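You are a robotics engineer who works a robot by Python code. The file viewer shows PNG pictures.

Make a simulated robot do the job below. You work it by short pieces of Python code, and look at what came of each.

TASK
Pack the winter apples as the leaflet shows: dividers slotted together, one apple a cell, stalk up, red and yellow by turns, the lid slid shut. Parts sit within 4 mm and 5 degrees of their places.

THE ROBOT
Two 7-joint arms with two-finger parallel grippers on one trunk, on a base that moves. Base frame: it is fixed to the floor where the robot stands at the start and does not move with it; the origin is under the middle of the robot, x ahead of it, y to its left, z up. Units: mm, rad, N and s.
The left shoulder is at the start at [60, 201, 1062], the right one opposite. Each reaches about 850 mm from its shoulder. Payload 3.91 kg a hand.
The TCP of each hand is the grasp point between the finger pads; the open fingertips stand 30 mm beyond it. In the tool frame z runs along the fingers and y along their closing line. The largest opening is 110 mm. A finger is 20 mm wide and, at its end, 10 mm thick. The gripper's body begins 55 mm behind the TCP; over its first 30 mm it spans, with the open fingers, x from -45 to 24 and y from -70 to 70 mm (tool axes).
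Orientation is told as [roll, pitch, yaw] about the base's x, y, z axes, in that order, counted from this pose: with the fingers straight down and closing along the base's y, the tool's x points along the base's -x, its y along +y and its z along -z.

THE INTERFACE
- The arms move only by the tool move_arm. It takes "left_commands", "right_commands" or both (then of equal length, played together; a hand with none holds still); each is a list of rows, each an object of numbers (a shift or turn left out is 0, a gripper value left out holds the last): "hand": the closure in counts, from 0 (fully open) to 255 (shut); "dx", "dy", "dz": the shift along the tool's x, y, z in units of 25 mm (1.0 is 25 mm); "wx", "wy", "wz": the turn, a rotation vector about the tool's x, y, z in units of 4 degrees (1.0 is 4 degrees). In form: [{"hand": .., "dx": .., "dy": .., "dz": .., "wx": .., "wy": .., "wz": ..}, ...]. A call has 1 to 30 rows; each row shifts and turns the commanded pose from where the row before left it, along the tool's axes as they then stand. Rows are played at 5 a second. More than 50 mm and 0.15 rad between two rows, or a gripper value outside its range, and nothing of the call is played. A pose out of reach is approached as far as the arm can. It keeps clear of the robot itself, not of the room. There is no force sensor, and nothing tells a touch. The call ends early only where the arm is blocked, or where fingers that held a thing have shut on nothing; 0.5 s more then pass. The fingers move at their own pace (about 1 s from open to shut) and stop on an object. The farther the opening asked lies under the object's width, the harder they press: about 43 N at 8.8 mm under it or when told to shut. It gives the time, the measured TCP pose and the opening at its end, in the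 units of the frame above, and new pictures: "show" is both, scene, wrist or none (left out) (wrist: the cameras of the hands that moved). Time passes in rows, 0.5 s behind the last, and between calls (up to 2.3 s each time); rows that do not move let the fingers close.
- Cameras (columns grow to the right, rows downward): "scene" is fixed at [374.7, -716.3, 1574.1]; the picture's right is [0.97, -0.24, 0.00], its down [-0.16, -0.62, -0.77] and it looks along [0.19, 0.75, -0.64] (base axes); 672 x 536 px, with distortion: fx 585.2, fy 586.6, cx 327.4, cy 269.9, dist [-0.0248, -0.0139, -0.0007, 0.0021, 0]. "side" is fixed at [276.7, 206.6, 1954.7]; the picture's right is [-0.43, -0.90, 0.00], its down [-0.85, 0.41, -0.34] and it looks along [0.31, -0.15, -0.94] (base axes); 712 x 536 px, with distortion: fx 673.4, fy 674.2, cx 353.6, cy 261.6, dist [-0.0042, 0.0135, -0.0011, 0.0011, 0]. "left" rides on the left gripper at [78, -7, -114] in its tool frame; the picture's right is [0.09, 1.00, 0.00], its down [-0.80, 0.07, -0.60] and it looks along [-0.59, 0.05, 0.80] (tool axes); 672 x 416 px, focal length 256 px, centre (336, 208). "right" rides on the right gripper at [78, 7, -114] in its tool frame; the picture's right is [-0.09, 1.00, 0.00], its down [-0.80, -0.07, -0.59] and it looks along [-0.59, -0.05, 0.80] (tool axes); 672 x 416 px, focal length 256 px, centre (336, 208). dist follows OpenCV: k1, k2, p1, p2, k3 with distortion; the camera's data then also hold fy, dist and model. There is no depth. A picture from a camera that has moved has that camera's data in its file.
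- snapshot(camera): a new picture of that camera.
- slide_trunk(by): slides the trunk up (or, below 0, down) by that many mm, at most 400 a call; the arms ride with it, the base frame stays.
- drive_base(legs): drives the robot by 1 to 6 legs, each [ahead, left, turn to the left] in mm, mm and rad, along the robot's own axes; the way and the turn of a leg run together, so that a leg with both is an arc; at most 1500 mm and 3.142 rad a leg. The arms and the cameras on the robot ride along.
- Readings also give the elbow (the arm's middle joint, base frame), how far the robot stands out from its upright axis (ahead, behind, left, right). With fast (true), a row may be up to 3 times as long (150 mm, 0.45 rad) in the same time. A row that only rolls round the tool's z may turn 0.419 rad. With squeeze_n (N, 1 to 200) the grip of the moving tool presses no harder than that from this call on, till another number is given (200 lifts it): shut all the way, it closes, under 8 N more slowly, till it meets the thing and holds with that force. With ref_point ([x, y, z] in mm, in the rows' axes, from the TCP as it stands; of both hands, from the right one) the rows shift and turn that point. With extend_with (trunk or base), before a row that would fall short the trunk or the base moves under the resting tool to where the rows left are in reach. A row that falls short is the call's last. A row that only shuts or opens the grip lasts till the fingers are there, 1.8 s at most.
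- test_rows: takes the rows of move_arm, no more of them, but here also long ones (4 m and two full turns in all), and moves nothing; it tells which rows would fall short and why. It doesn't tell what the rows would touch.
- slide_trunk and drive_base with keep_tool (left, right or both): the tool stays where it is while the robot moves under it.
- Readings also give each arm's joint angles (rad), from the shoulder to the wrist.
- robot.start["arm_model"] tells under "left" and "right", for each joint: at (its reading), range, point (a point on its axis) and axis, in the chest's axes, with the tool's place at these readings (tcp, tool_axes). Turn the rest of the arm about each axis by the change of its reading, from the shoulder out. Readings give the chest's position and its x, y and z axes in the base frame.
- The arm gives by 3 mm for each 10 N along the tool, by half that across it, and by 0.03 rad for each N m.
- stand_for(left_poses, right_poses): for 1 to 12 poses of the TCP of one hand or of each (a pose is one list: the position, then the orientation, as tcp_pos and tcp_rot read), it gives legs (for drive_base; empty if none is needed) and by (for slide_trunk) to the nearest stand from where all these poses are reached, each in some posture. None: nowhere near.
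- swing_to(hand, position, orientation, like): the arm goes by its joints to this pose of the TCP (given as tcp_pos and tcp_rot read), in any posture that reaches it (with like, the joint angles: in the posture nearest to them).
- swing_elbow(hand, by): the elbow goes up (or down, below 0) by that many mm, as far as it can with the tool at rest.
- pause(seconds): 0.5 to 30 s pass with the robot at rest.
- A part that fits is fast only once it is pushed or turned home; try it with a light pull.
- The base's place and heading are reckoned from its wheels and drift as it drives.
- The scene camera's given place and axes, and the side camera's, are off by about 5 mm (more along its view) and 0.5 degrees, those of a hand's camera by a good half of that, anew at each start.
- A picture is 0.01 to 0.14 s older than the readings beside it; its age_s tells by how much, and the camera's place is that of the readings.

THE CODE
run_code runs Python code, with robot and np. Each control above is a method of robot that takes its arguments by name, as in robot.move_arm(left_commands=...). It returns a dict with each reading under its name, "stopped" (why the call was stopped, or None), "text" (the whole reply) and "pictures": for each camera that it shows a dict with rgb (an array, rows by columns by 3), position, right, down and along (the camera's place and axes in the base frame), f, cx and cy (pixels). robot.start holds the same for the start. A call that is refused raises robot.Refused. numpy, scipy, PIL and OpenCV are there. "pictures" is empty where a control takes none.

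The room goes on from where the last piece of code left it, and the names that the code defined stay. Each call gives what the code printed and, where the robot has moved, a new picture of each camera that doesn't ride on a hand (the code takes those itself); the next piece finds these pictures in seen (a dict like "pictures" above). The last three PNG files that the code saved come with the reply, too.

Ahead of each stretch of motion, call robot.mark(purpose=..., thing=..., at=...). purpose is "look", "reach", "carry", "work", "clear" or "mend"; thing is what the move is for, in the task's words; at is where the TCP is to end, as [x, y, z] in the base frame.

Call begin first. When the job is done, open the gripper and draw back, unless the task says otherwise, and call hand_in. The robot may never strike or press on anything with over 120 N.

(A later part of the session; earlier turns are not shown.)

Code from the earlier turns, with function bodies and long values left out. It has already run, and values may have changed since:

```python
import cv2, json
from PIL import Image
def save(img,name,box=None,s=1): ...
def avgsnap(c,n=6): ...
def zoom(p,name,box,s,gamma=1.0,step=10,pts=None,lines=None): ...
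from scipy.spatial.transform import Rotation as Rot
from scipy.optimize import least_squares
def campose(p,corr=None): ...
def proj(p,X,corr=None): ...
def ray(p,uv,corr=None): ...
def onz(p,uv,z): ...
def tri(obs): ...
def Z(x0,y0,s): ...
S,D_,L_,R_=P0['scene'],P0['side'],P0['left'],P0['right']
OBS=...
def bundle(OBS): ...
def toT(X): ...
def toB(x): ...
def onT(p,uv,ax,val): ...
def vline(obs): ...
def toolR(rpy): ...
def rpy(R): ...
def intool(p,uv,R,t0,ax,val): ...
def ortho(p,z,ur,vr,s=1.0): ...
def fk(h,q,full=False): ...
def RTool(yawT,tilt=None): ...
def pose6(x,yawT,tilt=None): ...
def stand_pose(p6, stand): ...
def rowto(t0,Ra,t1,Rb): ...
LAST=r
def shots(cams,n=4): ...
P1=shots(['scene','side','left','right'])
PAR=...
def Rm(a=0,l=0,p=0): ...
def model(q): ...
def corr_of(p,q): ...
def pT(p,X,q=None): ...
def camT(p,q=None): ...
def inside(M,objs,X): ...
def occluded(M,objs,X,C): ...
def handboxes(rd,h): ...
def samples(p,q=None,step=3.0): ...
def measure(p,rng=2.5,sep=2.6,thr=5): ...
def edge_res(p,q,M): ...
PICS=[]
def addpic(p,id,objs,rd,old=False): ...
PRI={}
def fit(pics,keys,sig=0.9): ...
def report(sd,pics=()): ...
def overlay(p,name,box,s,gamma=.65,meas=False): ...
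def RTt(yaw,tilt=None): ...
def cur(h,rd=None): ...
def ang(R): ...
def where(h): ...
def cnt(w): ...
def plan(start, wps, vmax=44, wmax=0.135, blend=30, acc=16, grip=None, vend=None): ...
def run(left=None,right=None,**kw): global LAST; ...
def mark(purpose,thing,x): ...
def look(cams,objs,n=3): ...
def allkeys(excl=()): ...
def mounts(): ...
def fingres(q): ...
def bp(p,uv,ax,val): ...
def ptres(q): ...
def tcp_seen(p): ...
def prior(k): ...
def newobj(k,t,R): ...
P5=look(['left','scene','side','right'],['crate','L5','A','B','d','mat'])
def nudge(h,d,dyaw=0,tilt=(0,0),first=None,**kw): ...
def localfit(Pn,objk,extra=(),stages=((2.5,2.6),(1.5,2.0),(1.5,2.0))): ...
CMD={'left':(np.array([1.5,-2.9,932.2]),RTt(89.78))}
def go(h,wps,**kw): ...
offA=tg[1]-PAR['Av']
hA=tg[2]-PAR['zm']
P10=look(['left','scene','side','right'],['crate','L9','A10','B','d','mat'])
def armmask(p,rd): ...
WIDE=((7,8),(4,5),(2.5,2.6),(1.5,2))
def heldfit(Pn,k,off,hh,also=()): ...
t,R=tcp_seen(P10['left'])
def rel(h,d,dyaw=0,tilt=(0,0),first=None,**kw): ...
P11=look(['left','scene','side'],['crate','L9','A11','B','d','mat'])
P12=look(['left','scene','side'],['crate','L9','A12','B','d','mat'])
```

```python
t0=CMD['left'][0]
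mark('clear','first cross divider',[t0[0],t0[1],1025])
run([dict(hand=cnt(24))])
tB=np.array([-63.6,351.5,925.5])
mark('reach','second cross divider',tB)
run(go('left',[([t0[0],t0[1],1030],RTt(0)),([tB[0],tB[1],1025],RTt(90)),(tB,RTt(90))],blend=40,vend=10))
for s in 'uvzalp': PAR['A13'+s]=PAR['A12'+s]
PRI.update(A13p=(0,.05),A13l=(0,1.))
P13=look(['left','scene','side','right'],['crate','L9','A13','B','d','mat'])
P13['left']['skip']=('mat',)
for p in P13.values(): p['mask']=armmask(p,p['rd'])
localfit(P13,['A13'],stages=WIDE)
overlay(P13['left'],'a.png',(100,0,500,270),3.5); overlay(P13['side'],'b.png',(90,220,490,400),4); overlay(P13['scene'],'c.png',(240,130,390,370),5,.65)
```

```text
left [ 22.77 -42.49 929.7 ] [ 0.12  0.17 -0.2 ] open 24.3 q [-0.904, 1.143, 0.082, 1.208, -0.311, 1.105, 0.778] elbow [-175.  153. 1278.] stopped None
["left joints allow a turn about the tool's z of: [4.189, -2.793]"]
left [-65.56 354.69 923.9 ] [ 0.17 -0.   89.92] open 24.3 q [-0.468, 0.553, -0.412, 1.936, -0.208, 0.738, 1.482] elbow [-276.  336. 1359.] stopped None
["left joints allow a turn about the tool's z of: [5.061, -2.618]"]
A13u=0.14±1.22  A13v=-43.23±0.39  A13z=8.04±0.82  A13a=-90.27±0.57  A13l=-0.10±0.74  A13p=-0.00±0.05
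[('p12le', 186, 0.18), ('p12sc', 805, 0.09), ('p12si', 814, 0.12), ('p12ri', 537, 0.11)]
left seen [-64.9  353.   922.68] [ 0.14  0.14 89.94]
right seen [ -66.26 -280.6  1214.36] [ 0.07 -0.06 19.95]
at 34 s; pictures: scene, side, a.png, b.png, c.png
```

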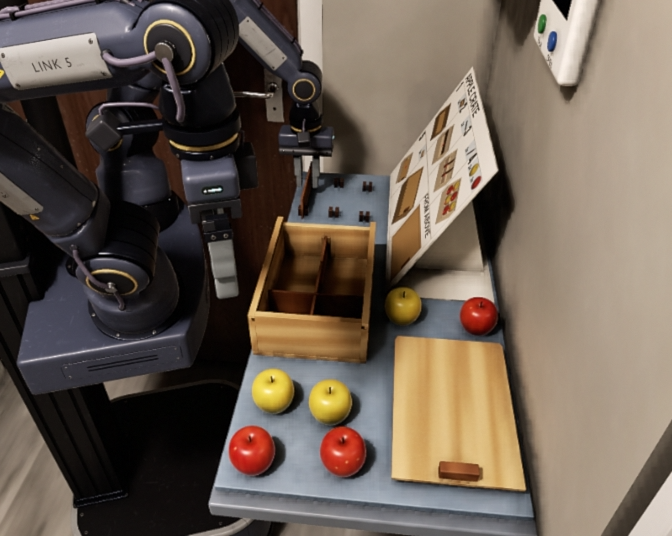

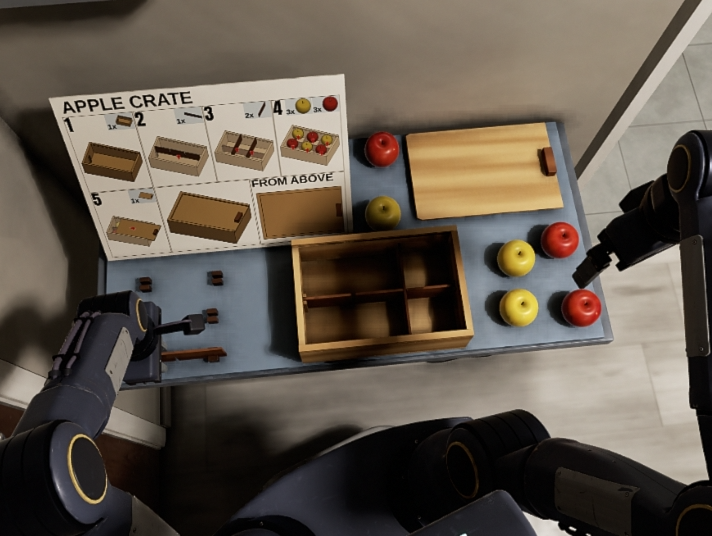

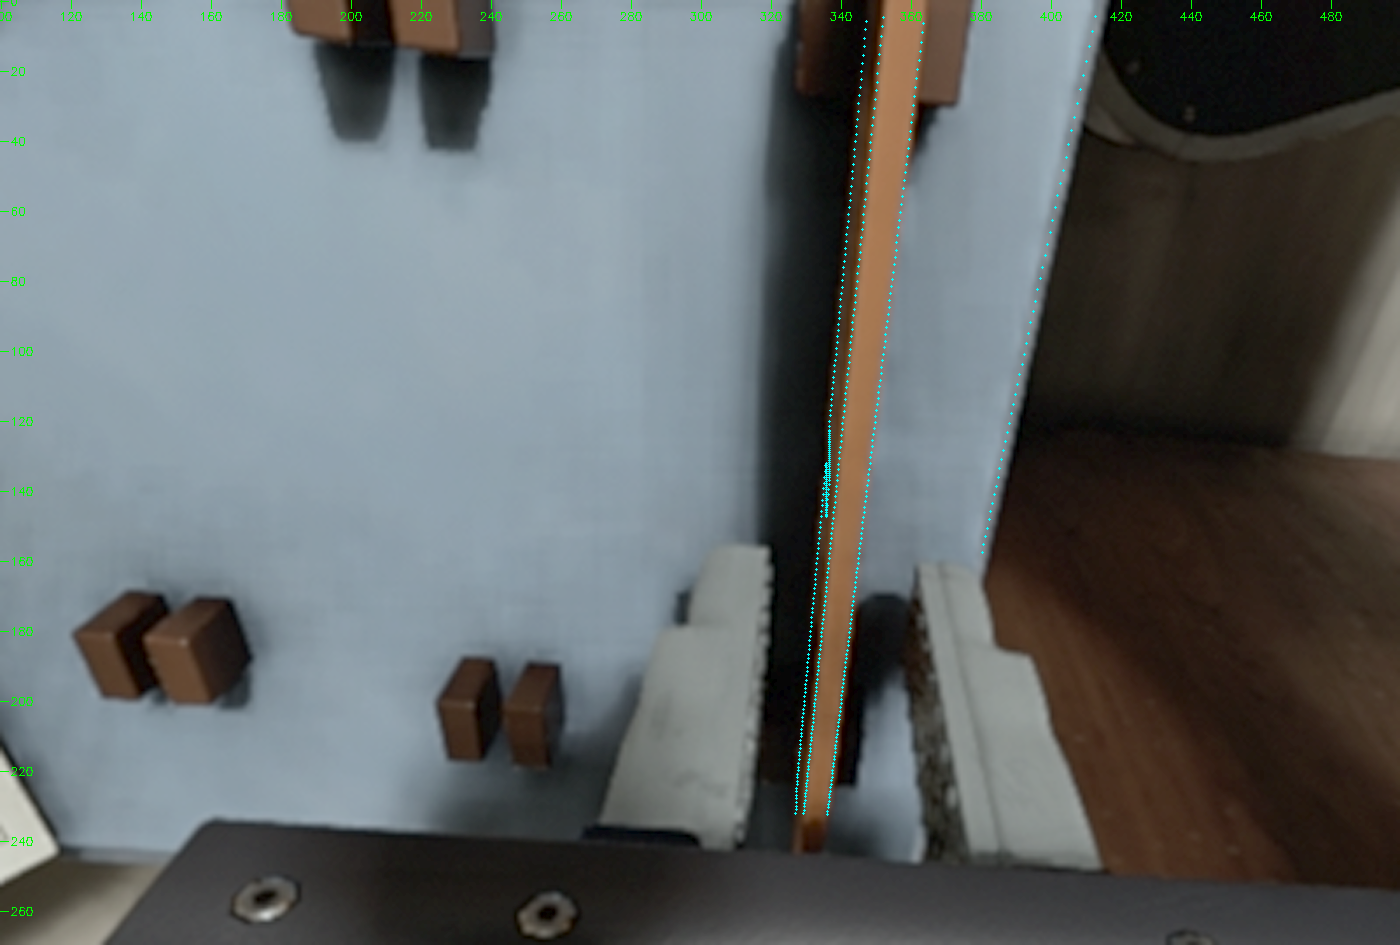

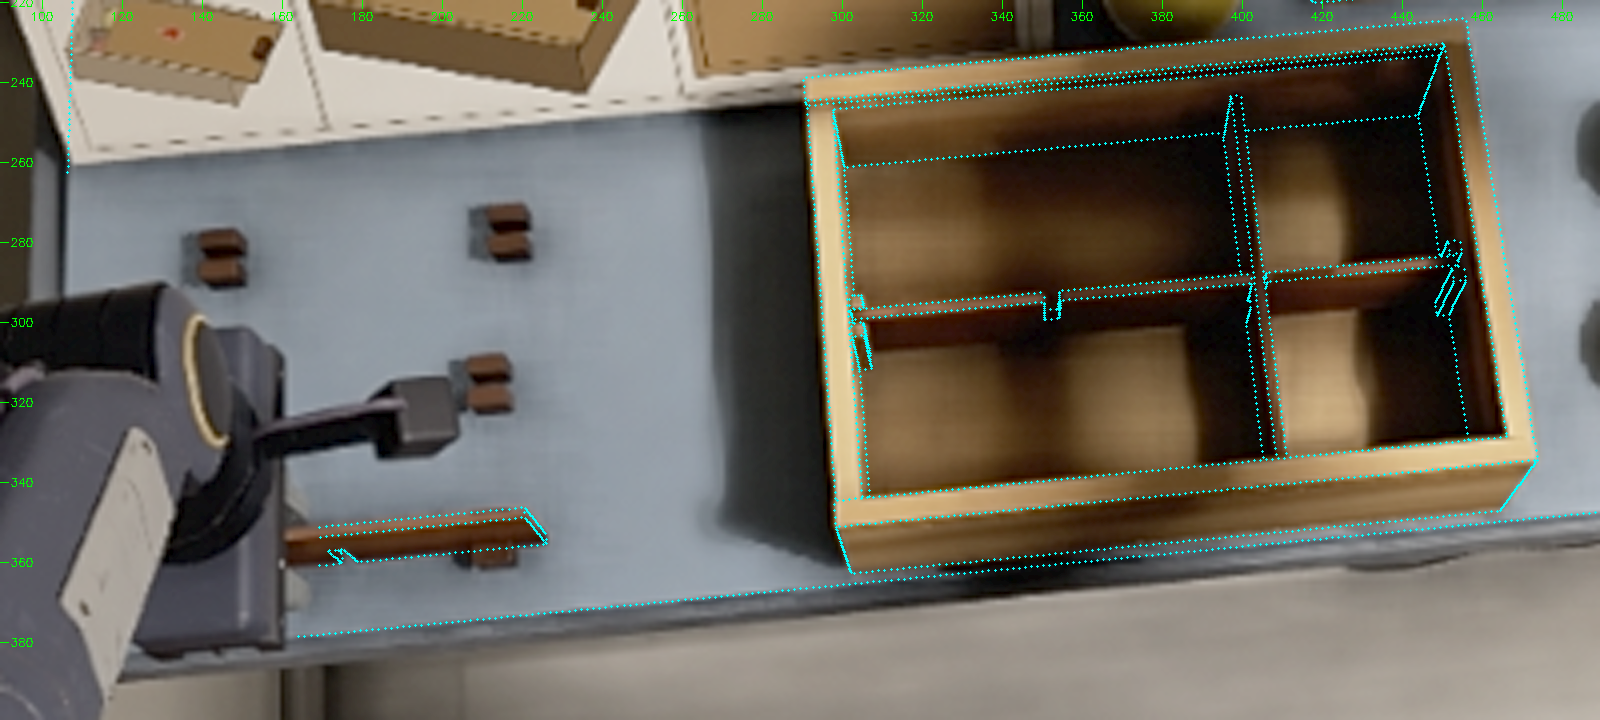

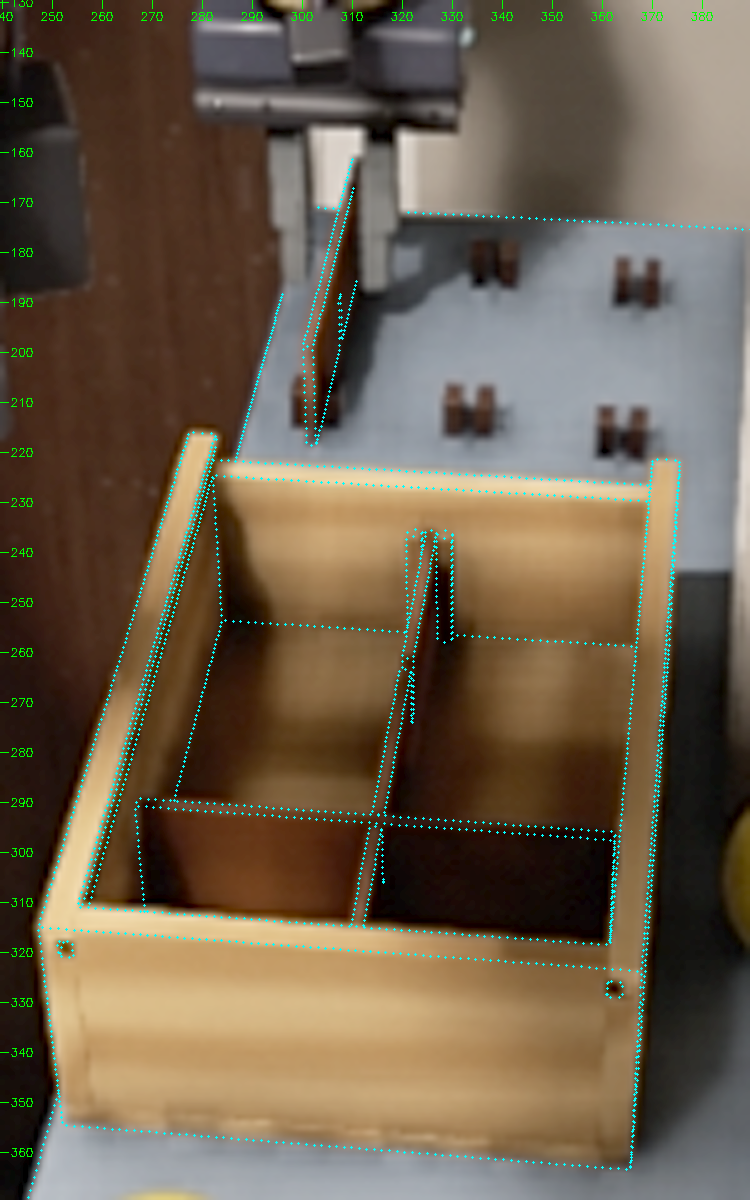

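```python
offB=20.9; hB=50.3
rows=rel('left',[.8,0,0]); rows[0]['hand']=255
run(rows+[dict(hand=255)])
assert 1<LAST['left_opening']<4.5
tgt=np.array([1.3+offB-.2,39.0,969+hB])
mark('carry','second cross divider',tgt)
t0=CMD['left'][0]
run(go('left',[(t0+[0,0,115],RTt(90)),([tgt[0],tgt[1],1045],RTt(-.15)),(tgt,RTt(-.15))],blend=30,vend=10))
t,R=cur('left'); newobj('B14',t+R@[offB,0,hB-PAR['dh']],R@RTt(90).T)
P14=look(['left','scene','side'],['crate','L9','A13','B14','d','mat'])
heldfit(P14,'B14',offB,hB,['A13'])
overlay(P14['left'],'a.png',(100,0,560,270),3.4,.5); overlay(P14['scene'],'b.png',(250,195,390,300),10,.5)
```

```text
left [-64.43 353.94 924.3 ] [ 0.17 -0.   89.92] open 3.2 q [-0.468, 0.555, -0.412, 1.93, -0.206, 0.744, 1.484] elbow [-277.  335. 1361.] stopped None
["left joints allow a turn about the tool's z of: [5.061, -2.618]"]
left [  21.8    41.04 1018.7 ] [ 0.23 -0.06 -0.2 ] open 3.2 q [-0.813, 0.883, 0.077, 1.321, -0.304, 1.229, 0.66] elbow [-212.  222. 1330.] stopped None
["left joints allow a turn about the tool's z of: [4.014, -3.142]"]

[('p13le', 618, 0.21)]
left seen [  21.55   39.58 1017.68] [ 0.3   0.03 -0.25]
by grip [np.float64(0.65), np.float64(39.68), np.float64(95.1), np.float64(-90.25), np.float64(0.3), np.float64(-0.03)]
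A13u=0.35±0.75  A13v=-43.35±0.40  A13z=6.77±1.11  A13a=-90.15±0.20  A13l=0.10±0.99  A13p=-0.00±0.05  B14u=0.67±0.85  B14v=39.78±0.17  B14z=95.72±0.50  B14a=-90.24±0.12  B14l=0.05±0.11  B14p=-0.02±0.24
[('p13le', 756, 0.2), ('p13sc', 749, 0.1), ('p13si', 650, 0.12)]
left seen [  21.54   39.69 1017.66] [ 0.28  0.01 -0.25]
at 40 s; pictures: scene, side, a.png, b.png
```

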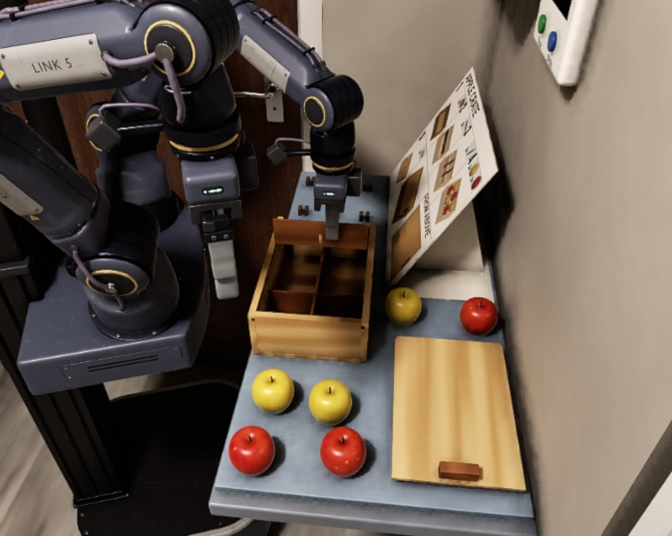

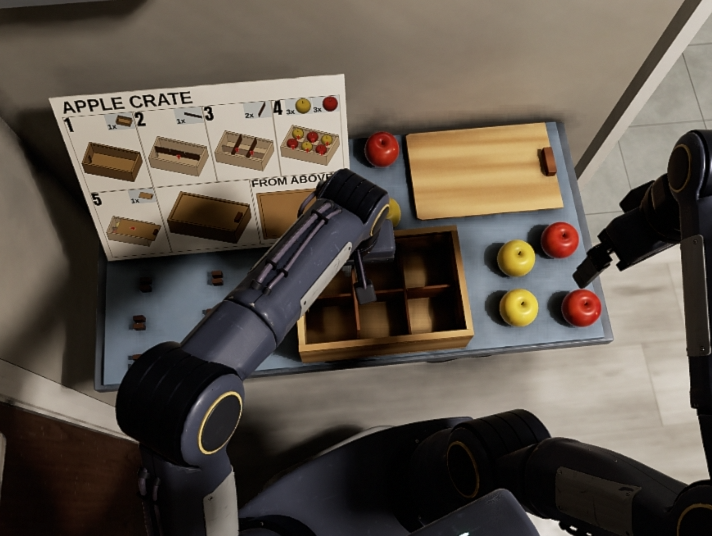

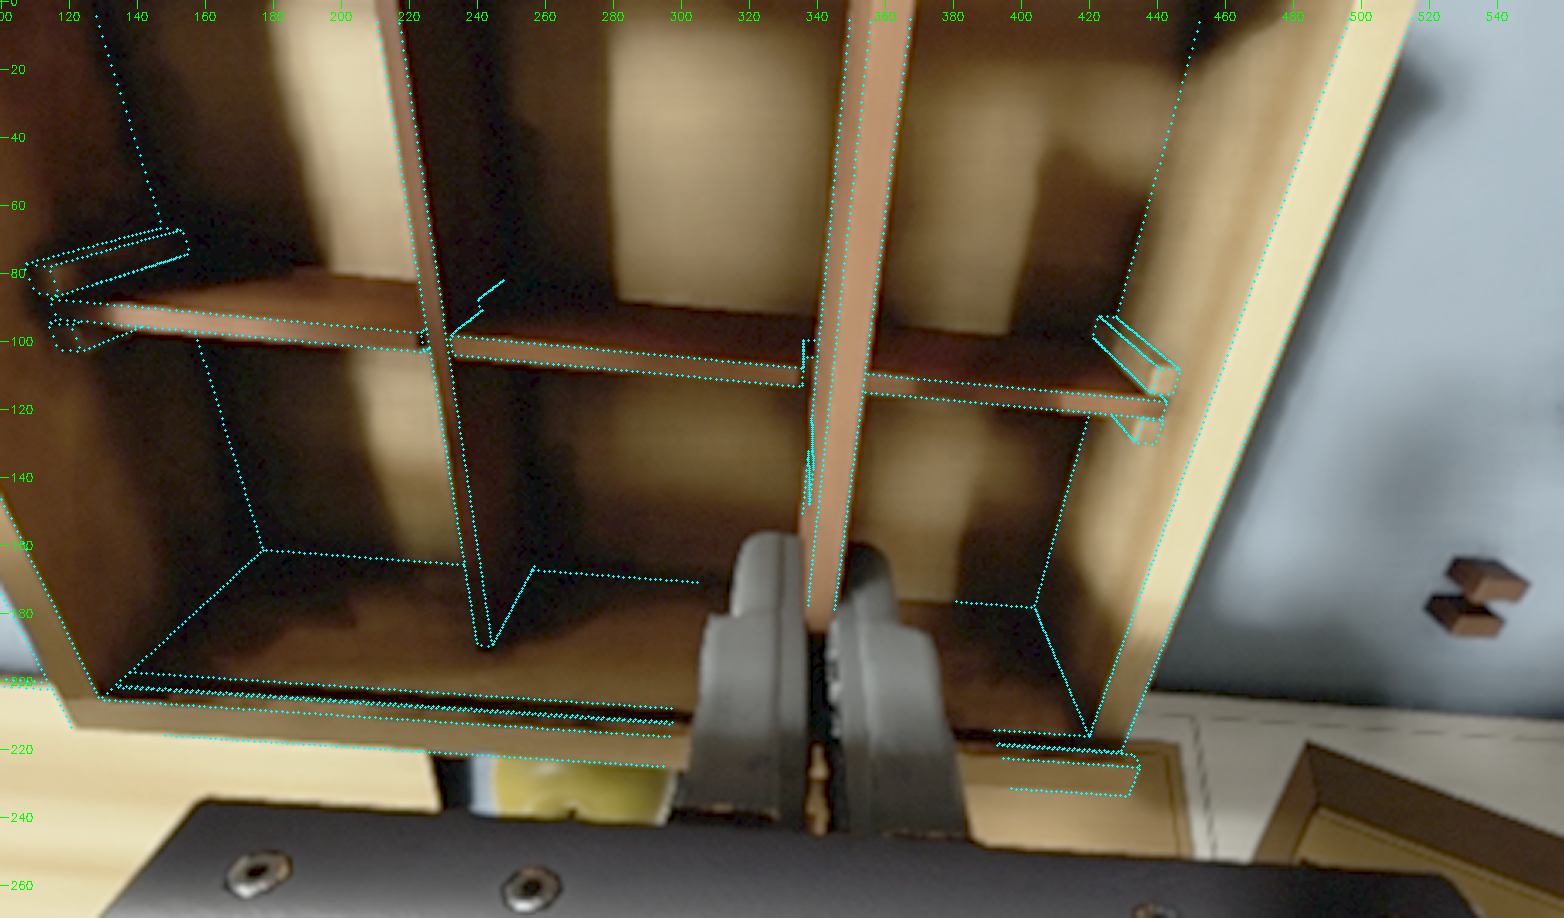

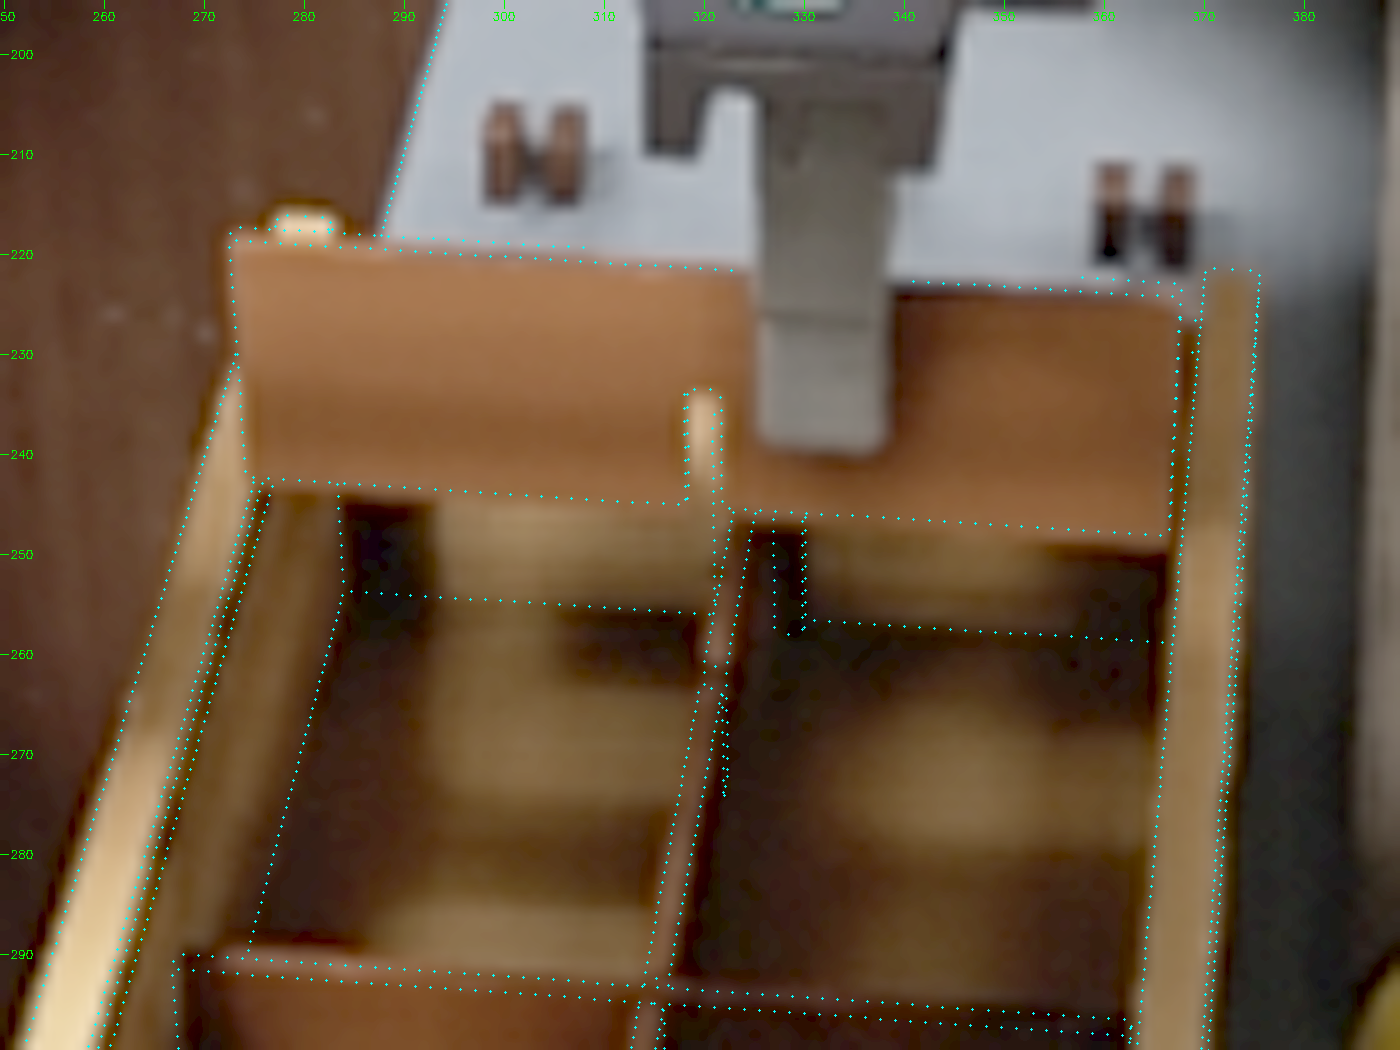

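```python
mark('carry','second cross divider',[22.2,39.7,931])
run(rel('left',[.7,-.2,-57],0.05,(-.1,0),first=[.7,-.2,-2.5],acc=3.5))
for s in 'uvzalp': PAR['B15'+s]=PAR['B14'+s]
PAR['B15z']-=57
P15=look(['left','scene'],['crate','L9','A13','B15','d','mat'])
heldfit(P15,'B15',offB,hB)
t,R=tcp_seen(P15['left']); du=1.4-(t[0]-offB); dv=39.7-PAR['B15v']; dz=880.3+hB-t[2]-.3
print(du,dv,dz)
assert abs(du)<2 and abs(dv)<1.5 and -33<dz<-27
run(rel('left',[du*.8,dv*.8,dz],first=[du*.8,dv*.8,-2],acc=2.5,vmax=7,vend=2))
for s in 'uvzalp': PAR['B16'+s]=PAR['B15'+s]
PAR['B16z']-=30
P16=look(['left','scene'],['crate','L9','A13','B16','d','mat'])
heldfit(P16,'B16',offB,hB)
overlay(P16['left'],'a.png',(0,0,600,260),2.6,.5); zoom(P16['left'],'b.png',(270,100,420,220),8,.5)
```

```text
left [ 21.92  38.42 960.9 ] [ 0.17  0.11 -0.15] open 3.2 q [-0.796, 0.958, 0.059, 1.389, -0.321, 1.084, 0.675] elbow [-195.  213. 1312.] stopped None
["left joints allow a turn about the tool's z of: [4.189, -3.142]"]

[('p14le', 499, 0.24)]
left seen [ 22.62  39.14 960.29] [ 0.23  0.07 -0.25]
by grip [np.float64(1.72), np.float64(39.24), np.float64(37.71), np.float64(-90.25), np.float64(0.23), np.float64(-0.07)]
B15u=1.22±1.07  B15v=39.31±0.13  B15z=37.90±0.67  B15a=-90.25±0.12  B15l=0.21±0.15  B15p=-0.08±0.25
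[('p14le', 598, 0.22), ('p14sc', 710, 0.09)]
left seen [ 22.62  39.14 960.28] [ 0.24  0.07 -0.25]
-0.32098445555455024 0.38790078198086064 -29.984888378006236
left [ 23.07  39.91 932.4 ] [ 0.06 -0.17 -0.15] open 3.2 q [-0.789, 0.997, 0.047, 1.421, -0.332, 1.009, 0.682] elbow [-182.  206. 1304.] stopped None
["left joints allow a turn about the tool's z of: [4.189, -3.142]"]

[('p15le', 515, 0.24)]
left seen [ 21.97  40.04 931.67] [ 0.26 -0.13 -0.24]
by grip [np.float64(1.07), np.float64(40.13), np.float64(9.03), np.float64(-90.24), np.float64(0.26), np.float64(0.12)]
B16u=0.20±1.40  B16v=40.22±0.13  B16z=8.94±0.67  B16a=-90.25±0.16  B16l=0.26±0.15  B16p=0.13±0.25
[('p15le', 602, 0.22), ('p15sc', 714, 0.09)]
left seen [ 21.97  40.04 931.67] [ 0.26 -0.13 -0.24]
at 44 s; pictures: scene, side, a.png, b.png
```

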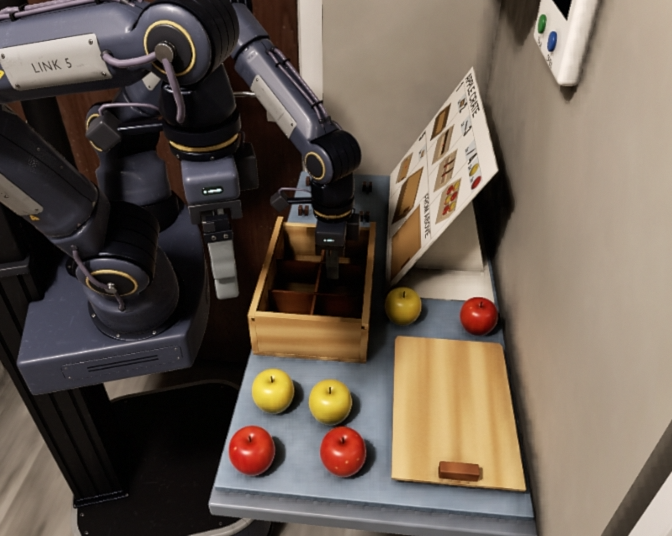

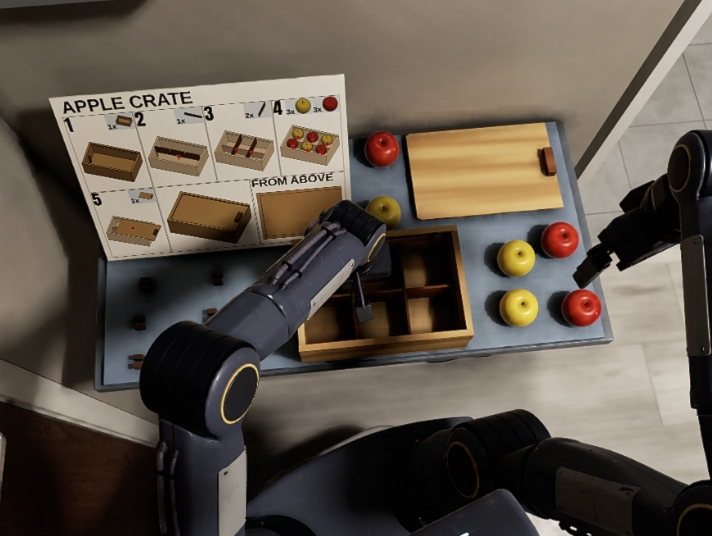

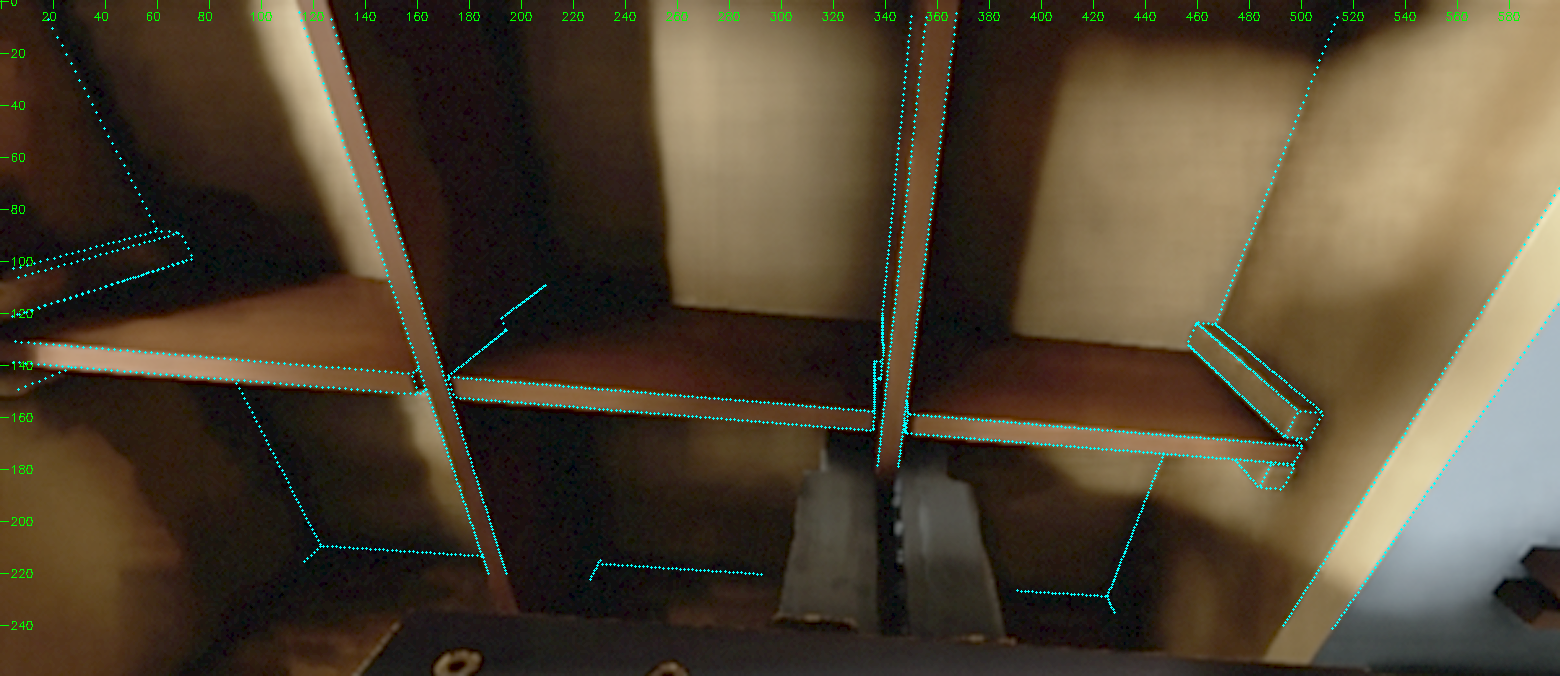

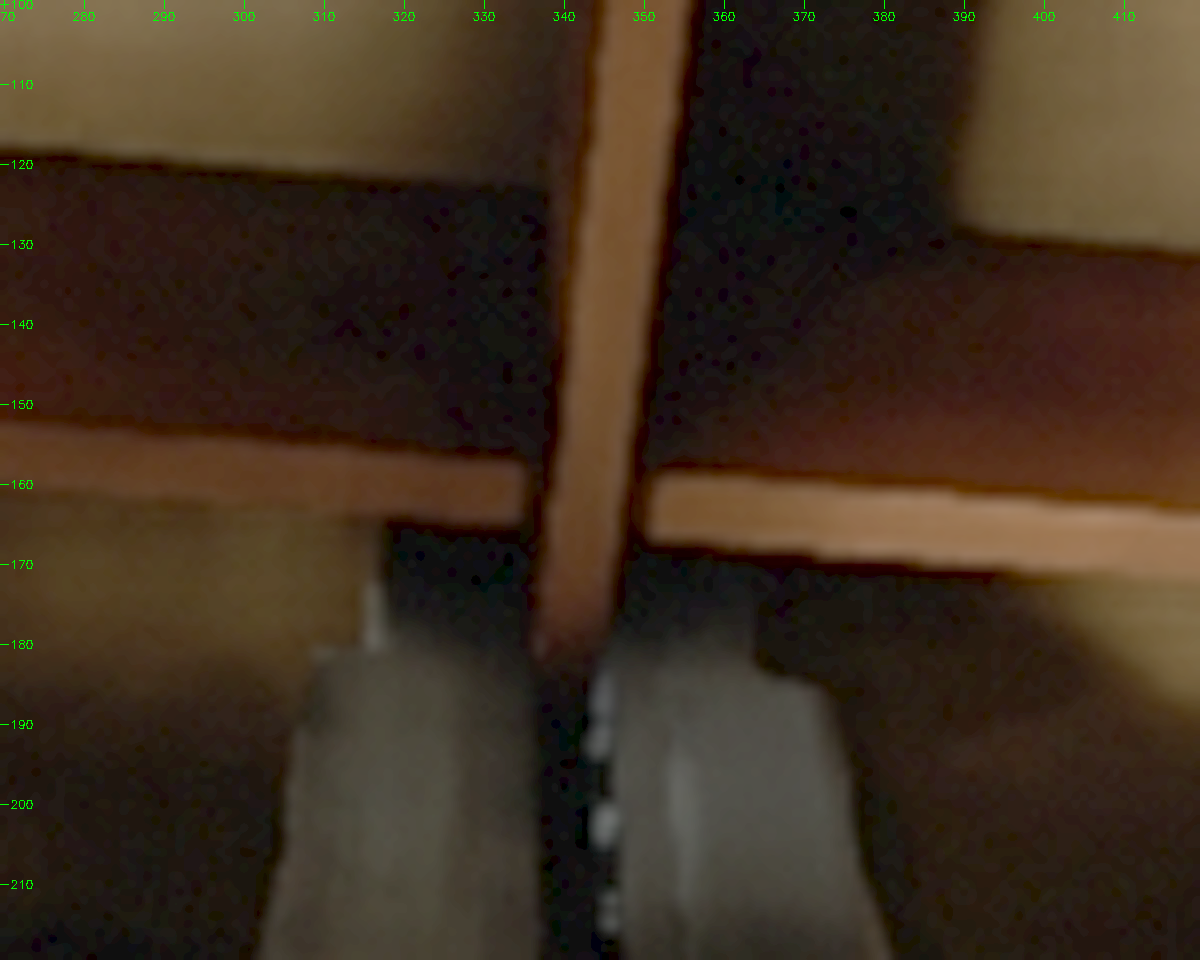

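```python
sd=fit(PICS,allkeys()); print({k:round(PAR[k],2) for k in PAR if k.startswith(('A13','B16','L9','c','z','W','t','d')) or k=='L'})
def triT(obs):
    x0=toT(tri(obs)); s=least_squares(lambda x:np.concatenate([pT(p,x)-uv for p,uv in obs]),x0); return s.x,np.abs(s.fun).max().round(2)
AP={}
for n in ['R1','R2','R3','Y1','Y2','Y3']:
    o=list(OBS[n])
    if n=='R3': o+=[(P1['right'],(589.5/2-.25,393/2-.25))]
    if n=='Y3': o+=[(P1['right'],(627.5/2-.25,285/2-.25))]
    AP[n],e=triT(o); print(n,AP[n],e)
print('leaf top-',triT([(S,(498,170)),(D_,(344,74)),(P1['left'],(67,305))]))
def drawbox(p,im,box,s,R,t,b,col=(0,255,0)):
    c=np.array([[x,y,z] for x in b[0:2] for y in b[2:4] for z in b[4:6]],float); uv=pT(p,c@R.T+t)
    f=lambda q:(int(round((q[0]-box[0]+.5)*s)),int(round((q[1]-box[1]+.5)*s)))
    for i in range(8):
        for j in(1,2,4):
            if i&j==0: cv2.line(im,f(uv[i]),f(uv[i|j]),col,1,cv2.LINE_AA)
HB=[[-25,25,-73,73,-128,-55],[-45,-25,-20,20,-125,-80]]
ims=[]
for Pn,box in((P5,(260,100,380,260)),(P10,(255,95,375,255))):
    t,R=tcp_seen(Pn['left']); im=zoom(Pn['scene'],None,box,6,.55)
    for b in HB: drawbox(Pn['scene'],im,box,6,R,t,b)
    drawbox(Pn['scene'],im,box,6,R,t,[-50,50,-50,50,-205,-205],(255,0,0))
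    ims.append(im)
Image.fromarray(np.hstack(ims)).save('a.png')
zoom(P13['scene'],'b.png',(375,140,535,350),5,.5)
zoom(P1['right'],'c.png',(260,110,400,245),8,.6)
```

```text
{'cu': 1.19, 'cv': -2.43, 'ca': -0.05, 'W': 90.96, 'L': 133.09, 'tw': 9.95, 'te': 10.1, 'zt': 959.35, 'zf': 880.25, 'zm': 872.15, 'zl': 947.61, 'zg': 954.15, 'dt': 2.02, 'dh': 49.48, 'du': 219.98, 'dv': -340.95, 'da': -0.07, 'dz': 890.25, 'dp': 0, 'dr': 0, 'dw': 84.56, 'dl': 254.14, 'dth': 4, 'L9u': 1.27, 'L9v': -1.7, 'L9z': 7.99, 'L9a': -0.13, 'L9l': -0.22, 'L9p': -0.01, 'A13u': 0.34, 'A13v': -42.86, 'A13z': 7.06, 'A13a': -90.15, 'A13l': 0.76, 'A13p': -0.0, 'B16u': 0.23, 'B16v': 40.4, 'B16z': 8.89, 'B16a': -90.23, 'B16l': 0.26, 'B16p': 0.14}
R1 [ -49.52 -327.99  900.58] 0.92
R2 [  70.59 -317.01  901.42] 0.43
R3 [271.94 -38.81 900.6 ] 0.15
Y1 [ -38.88 -226.62  900.41] 0.57
Y2 [  46.09 -238.23  900.69] 0.3
Y3 [147.92 -25.88 900.31] 0.43
leaf top- (array([ 268.72,   26.77, 1135.4 ]), np.float64(0.57))
at 44 s; pictures: a.png, b.png, c.png
```

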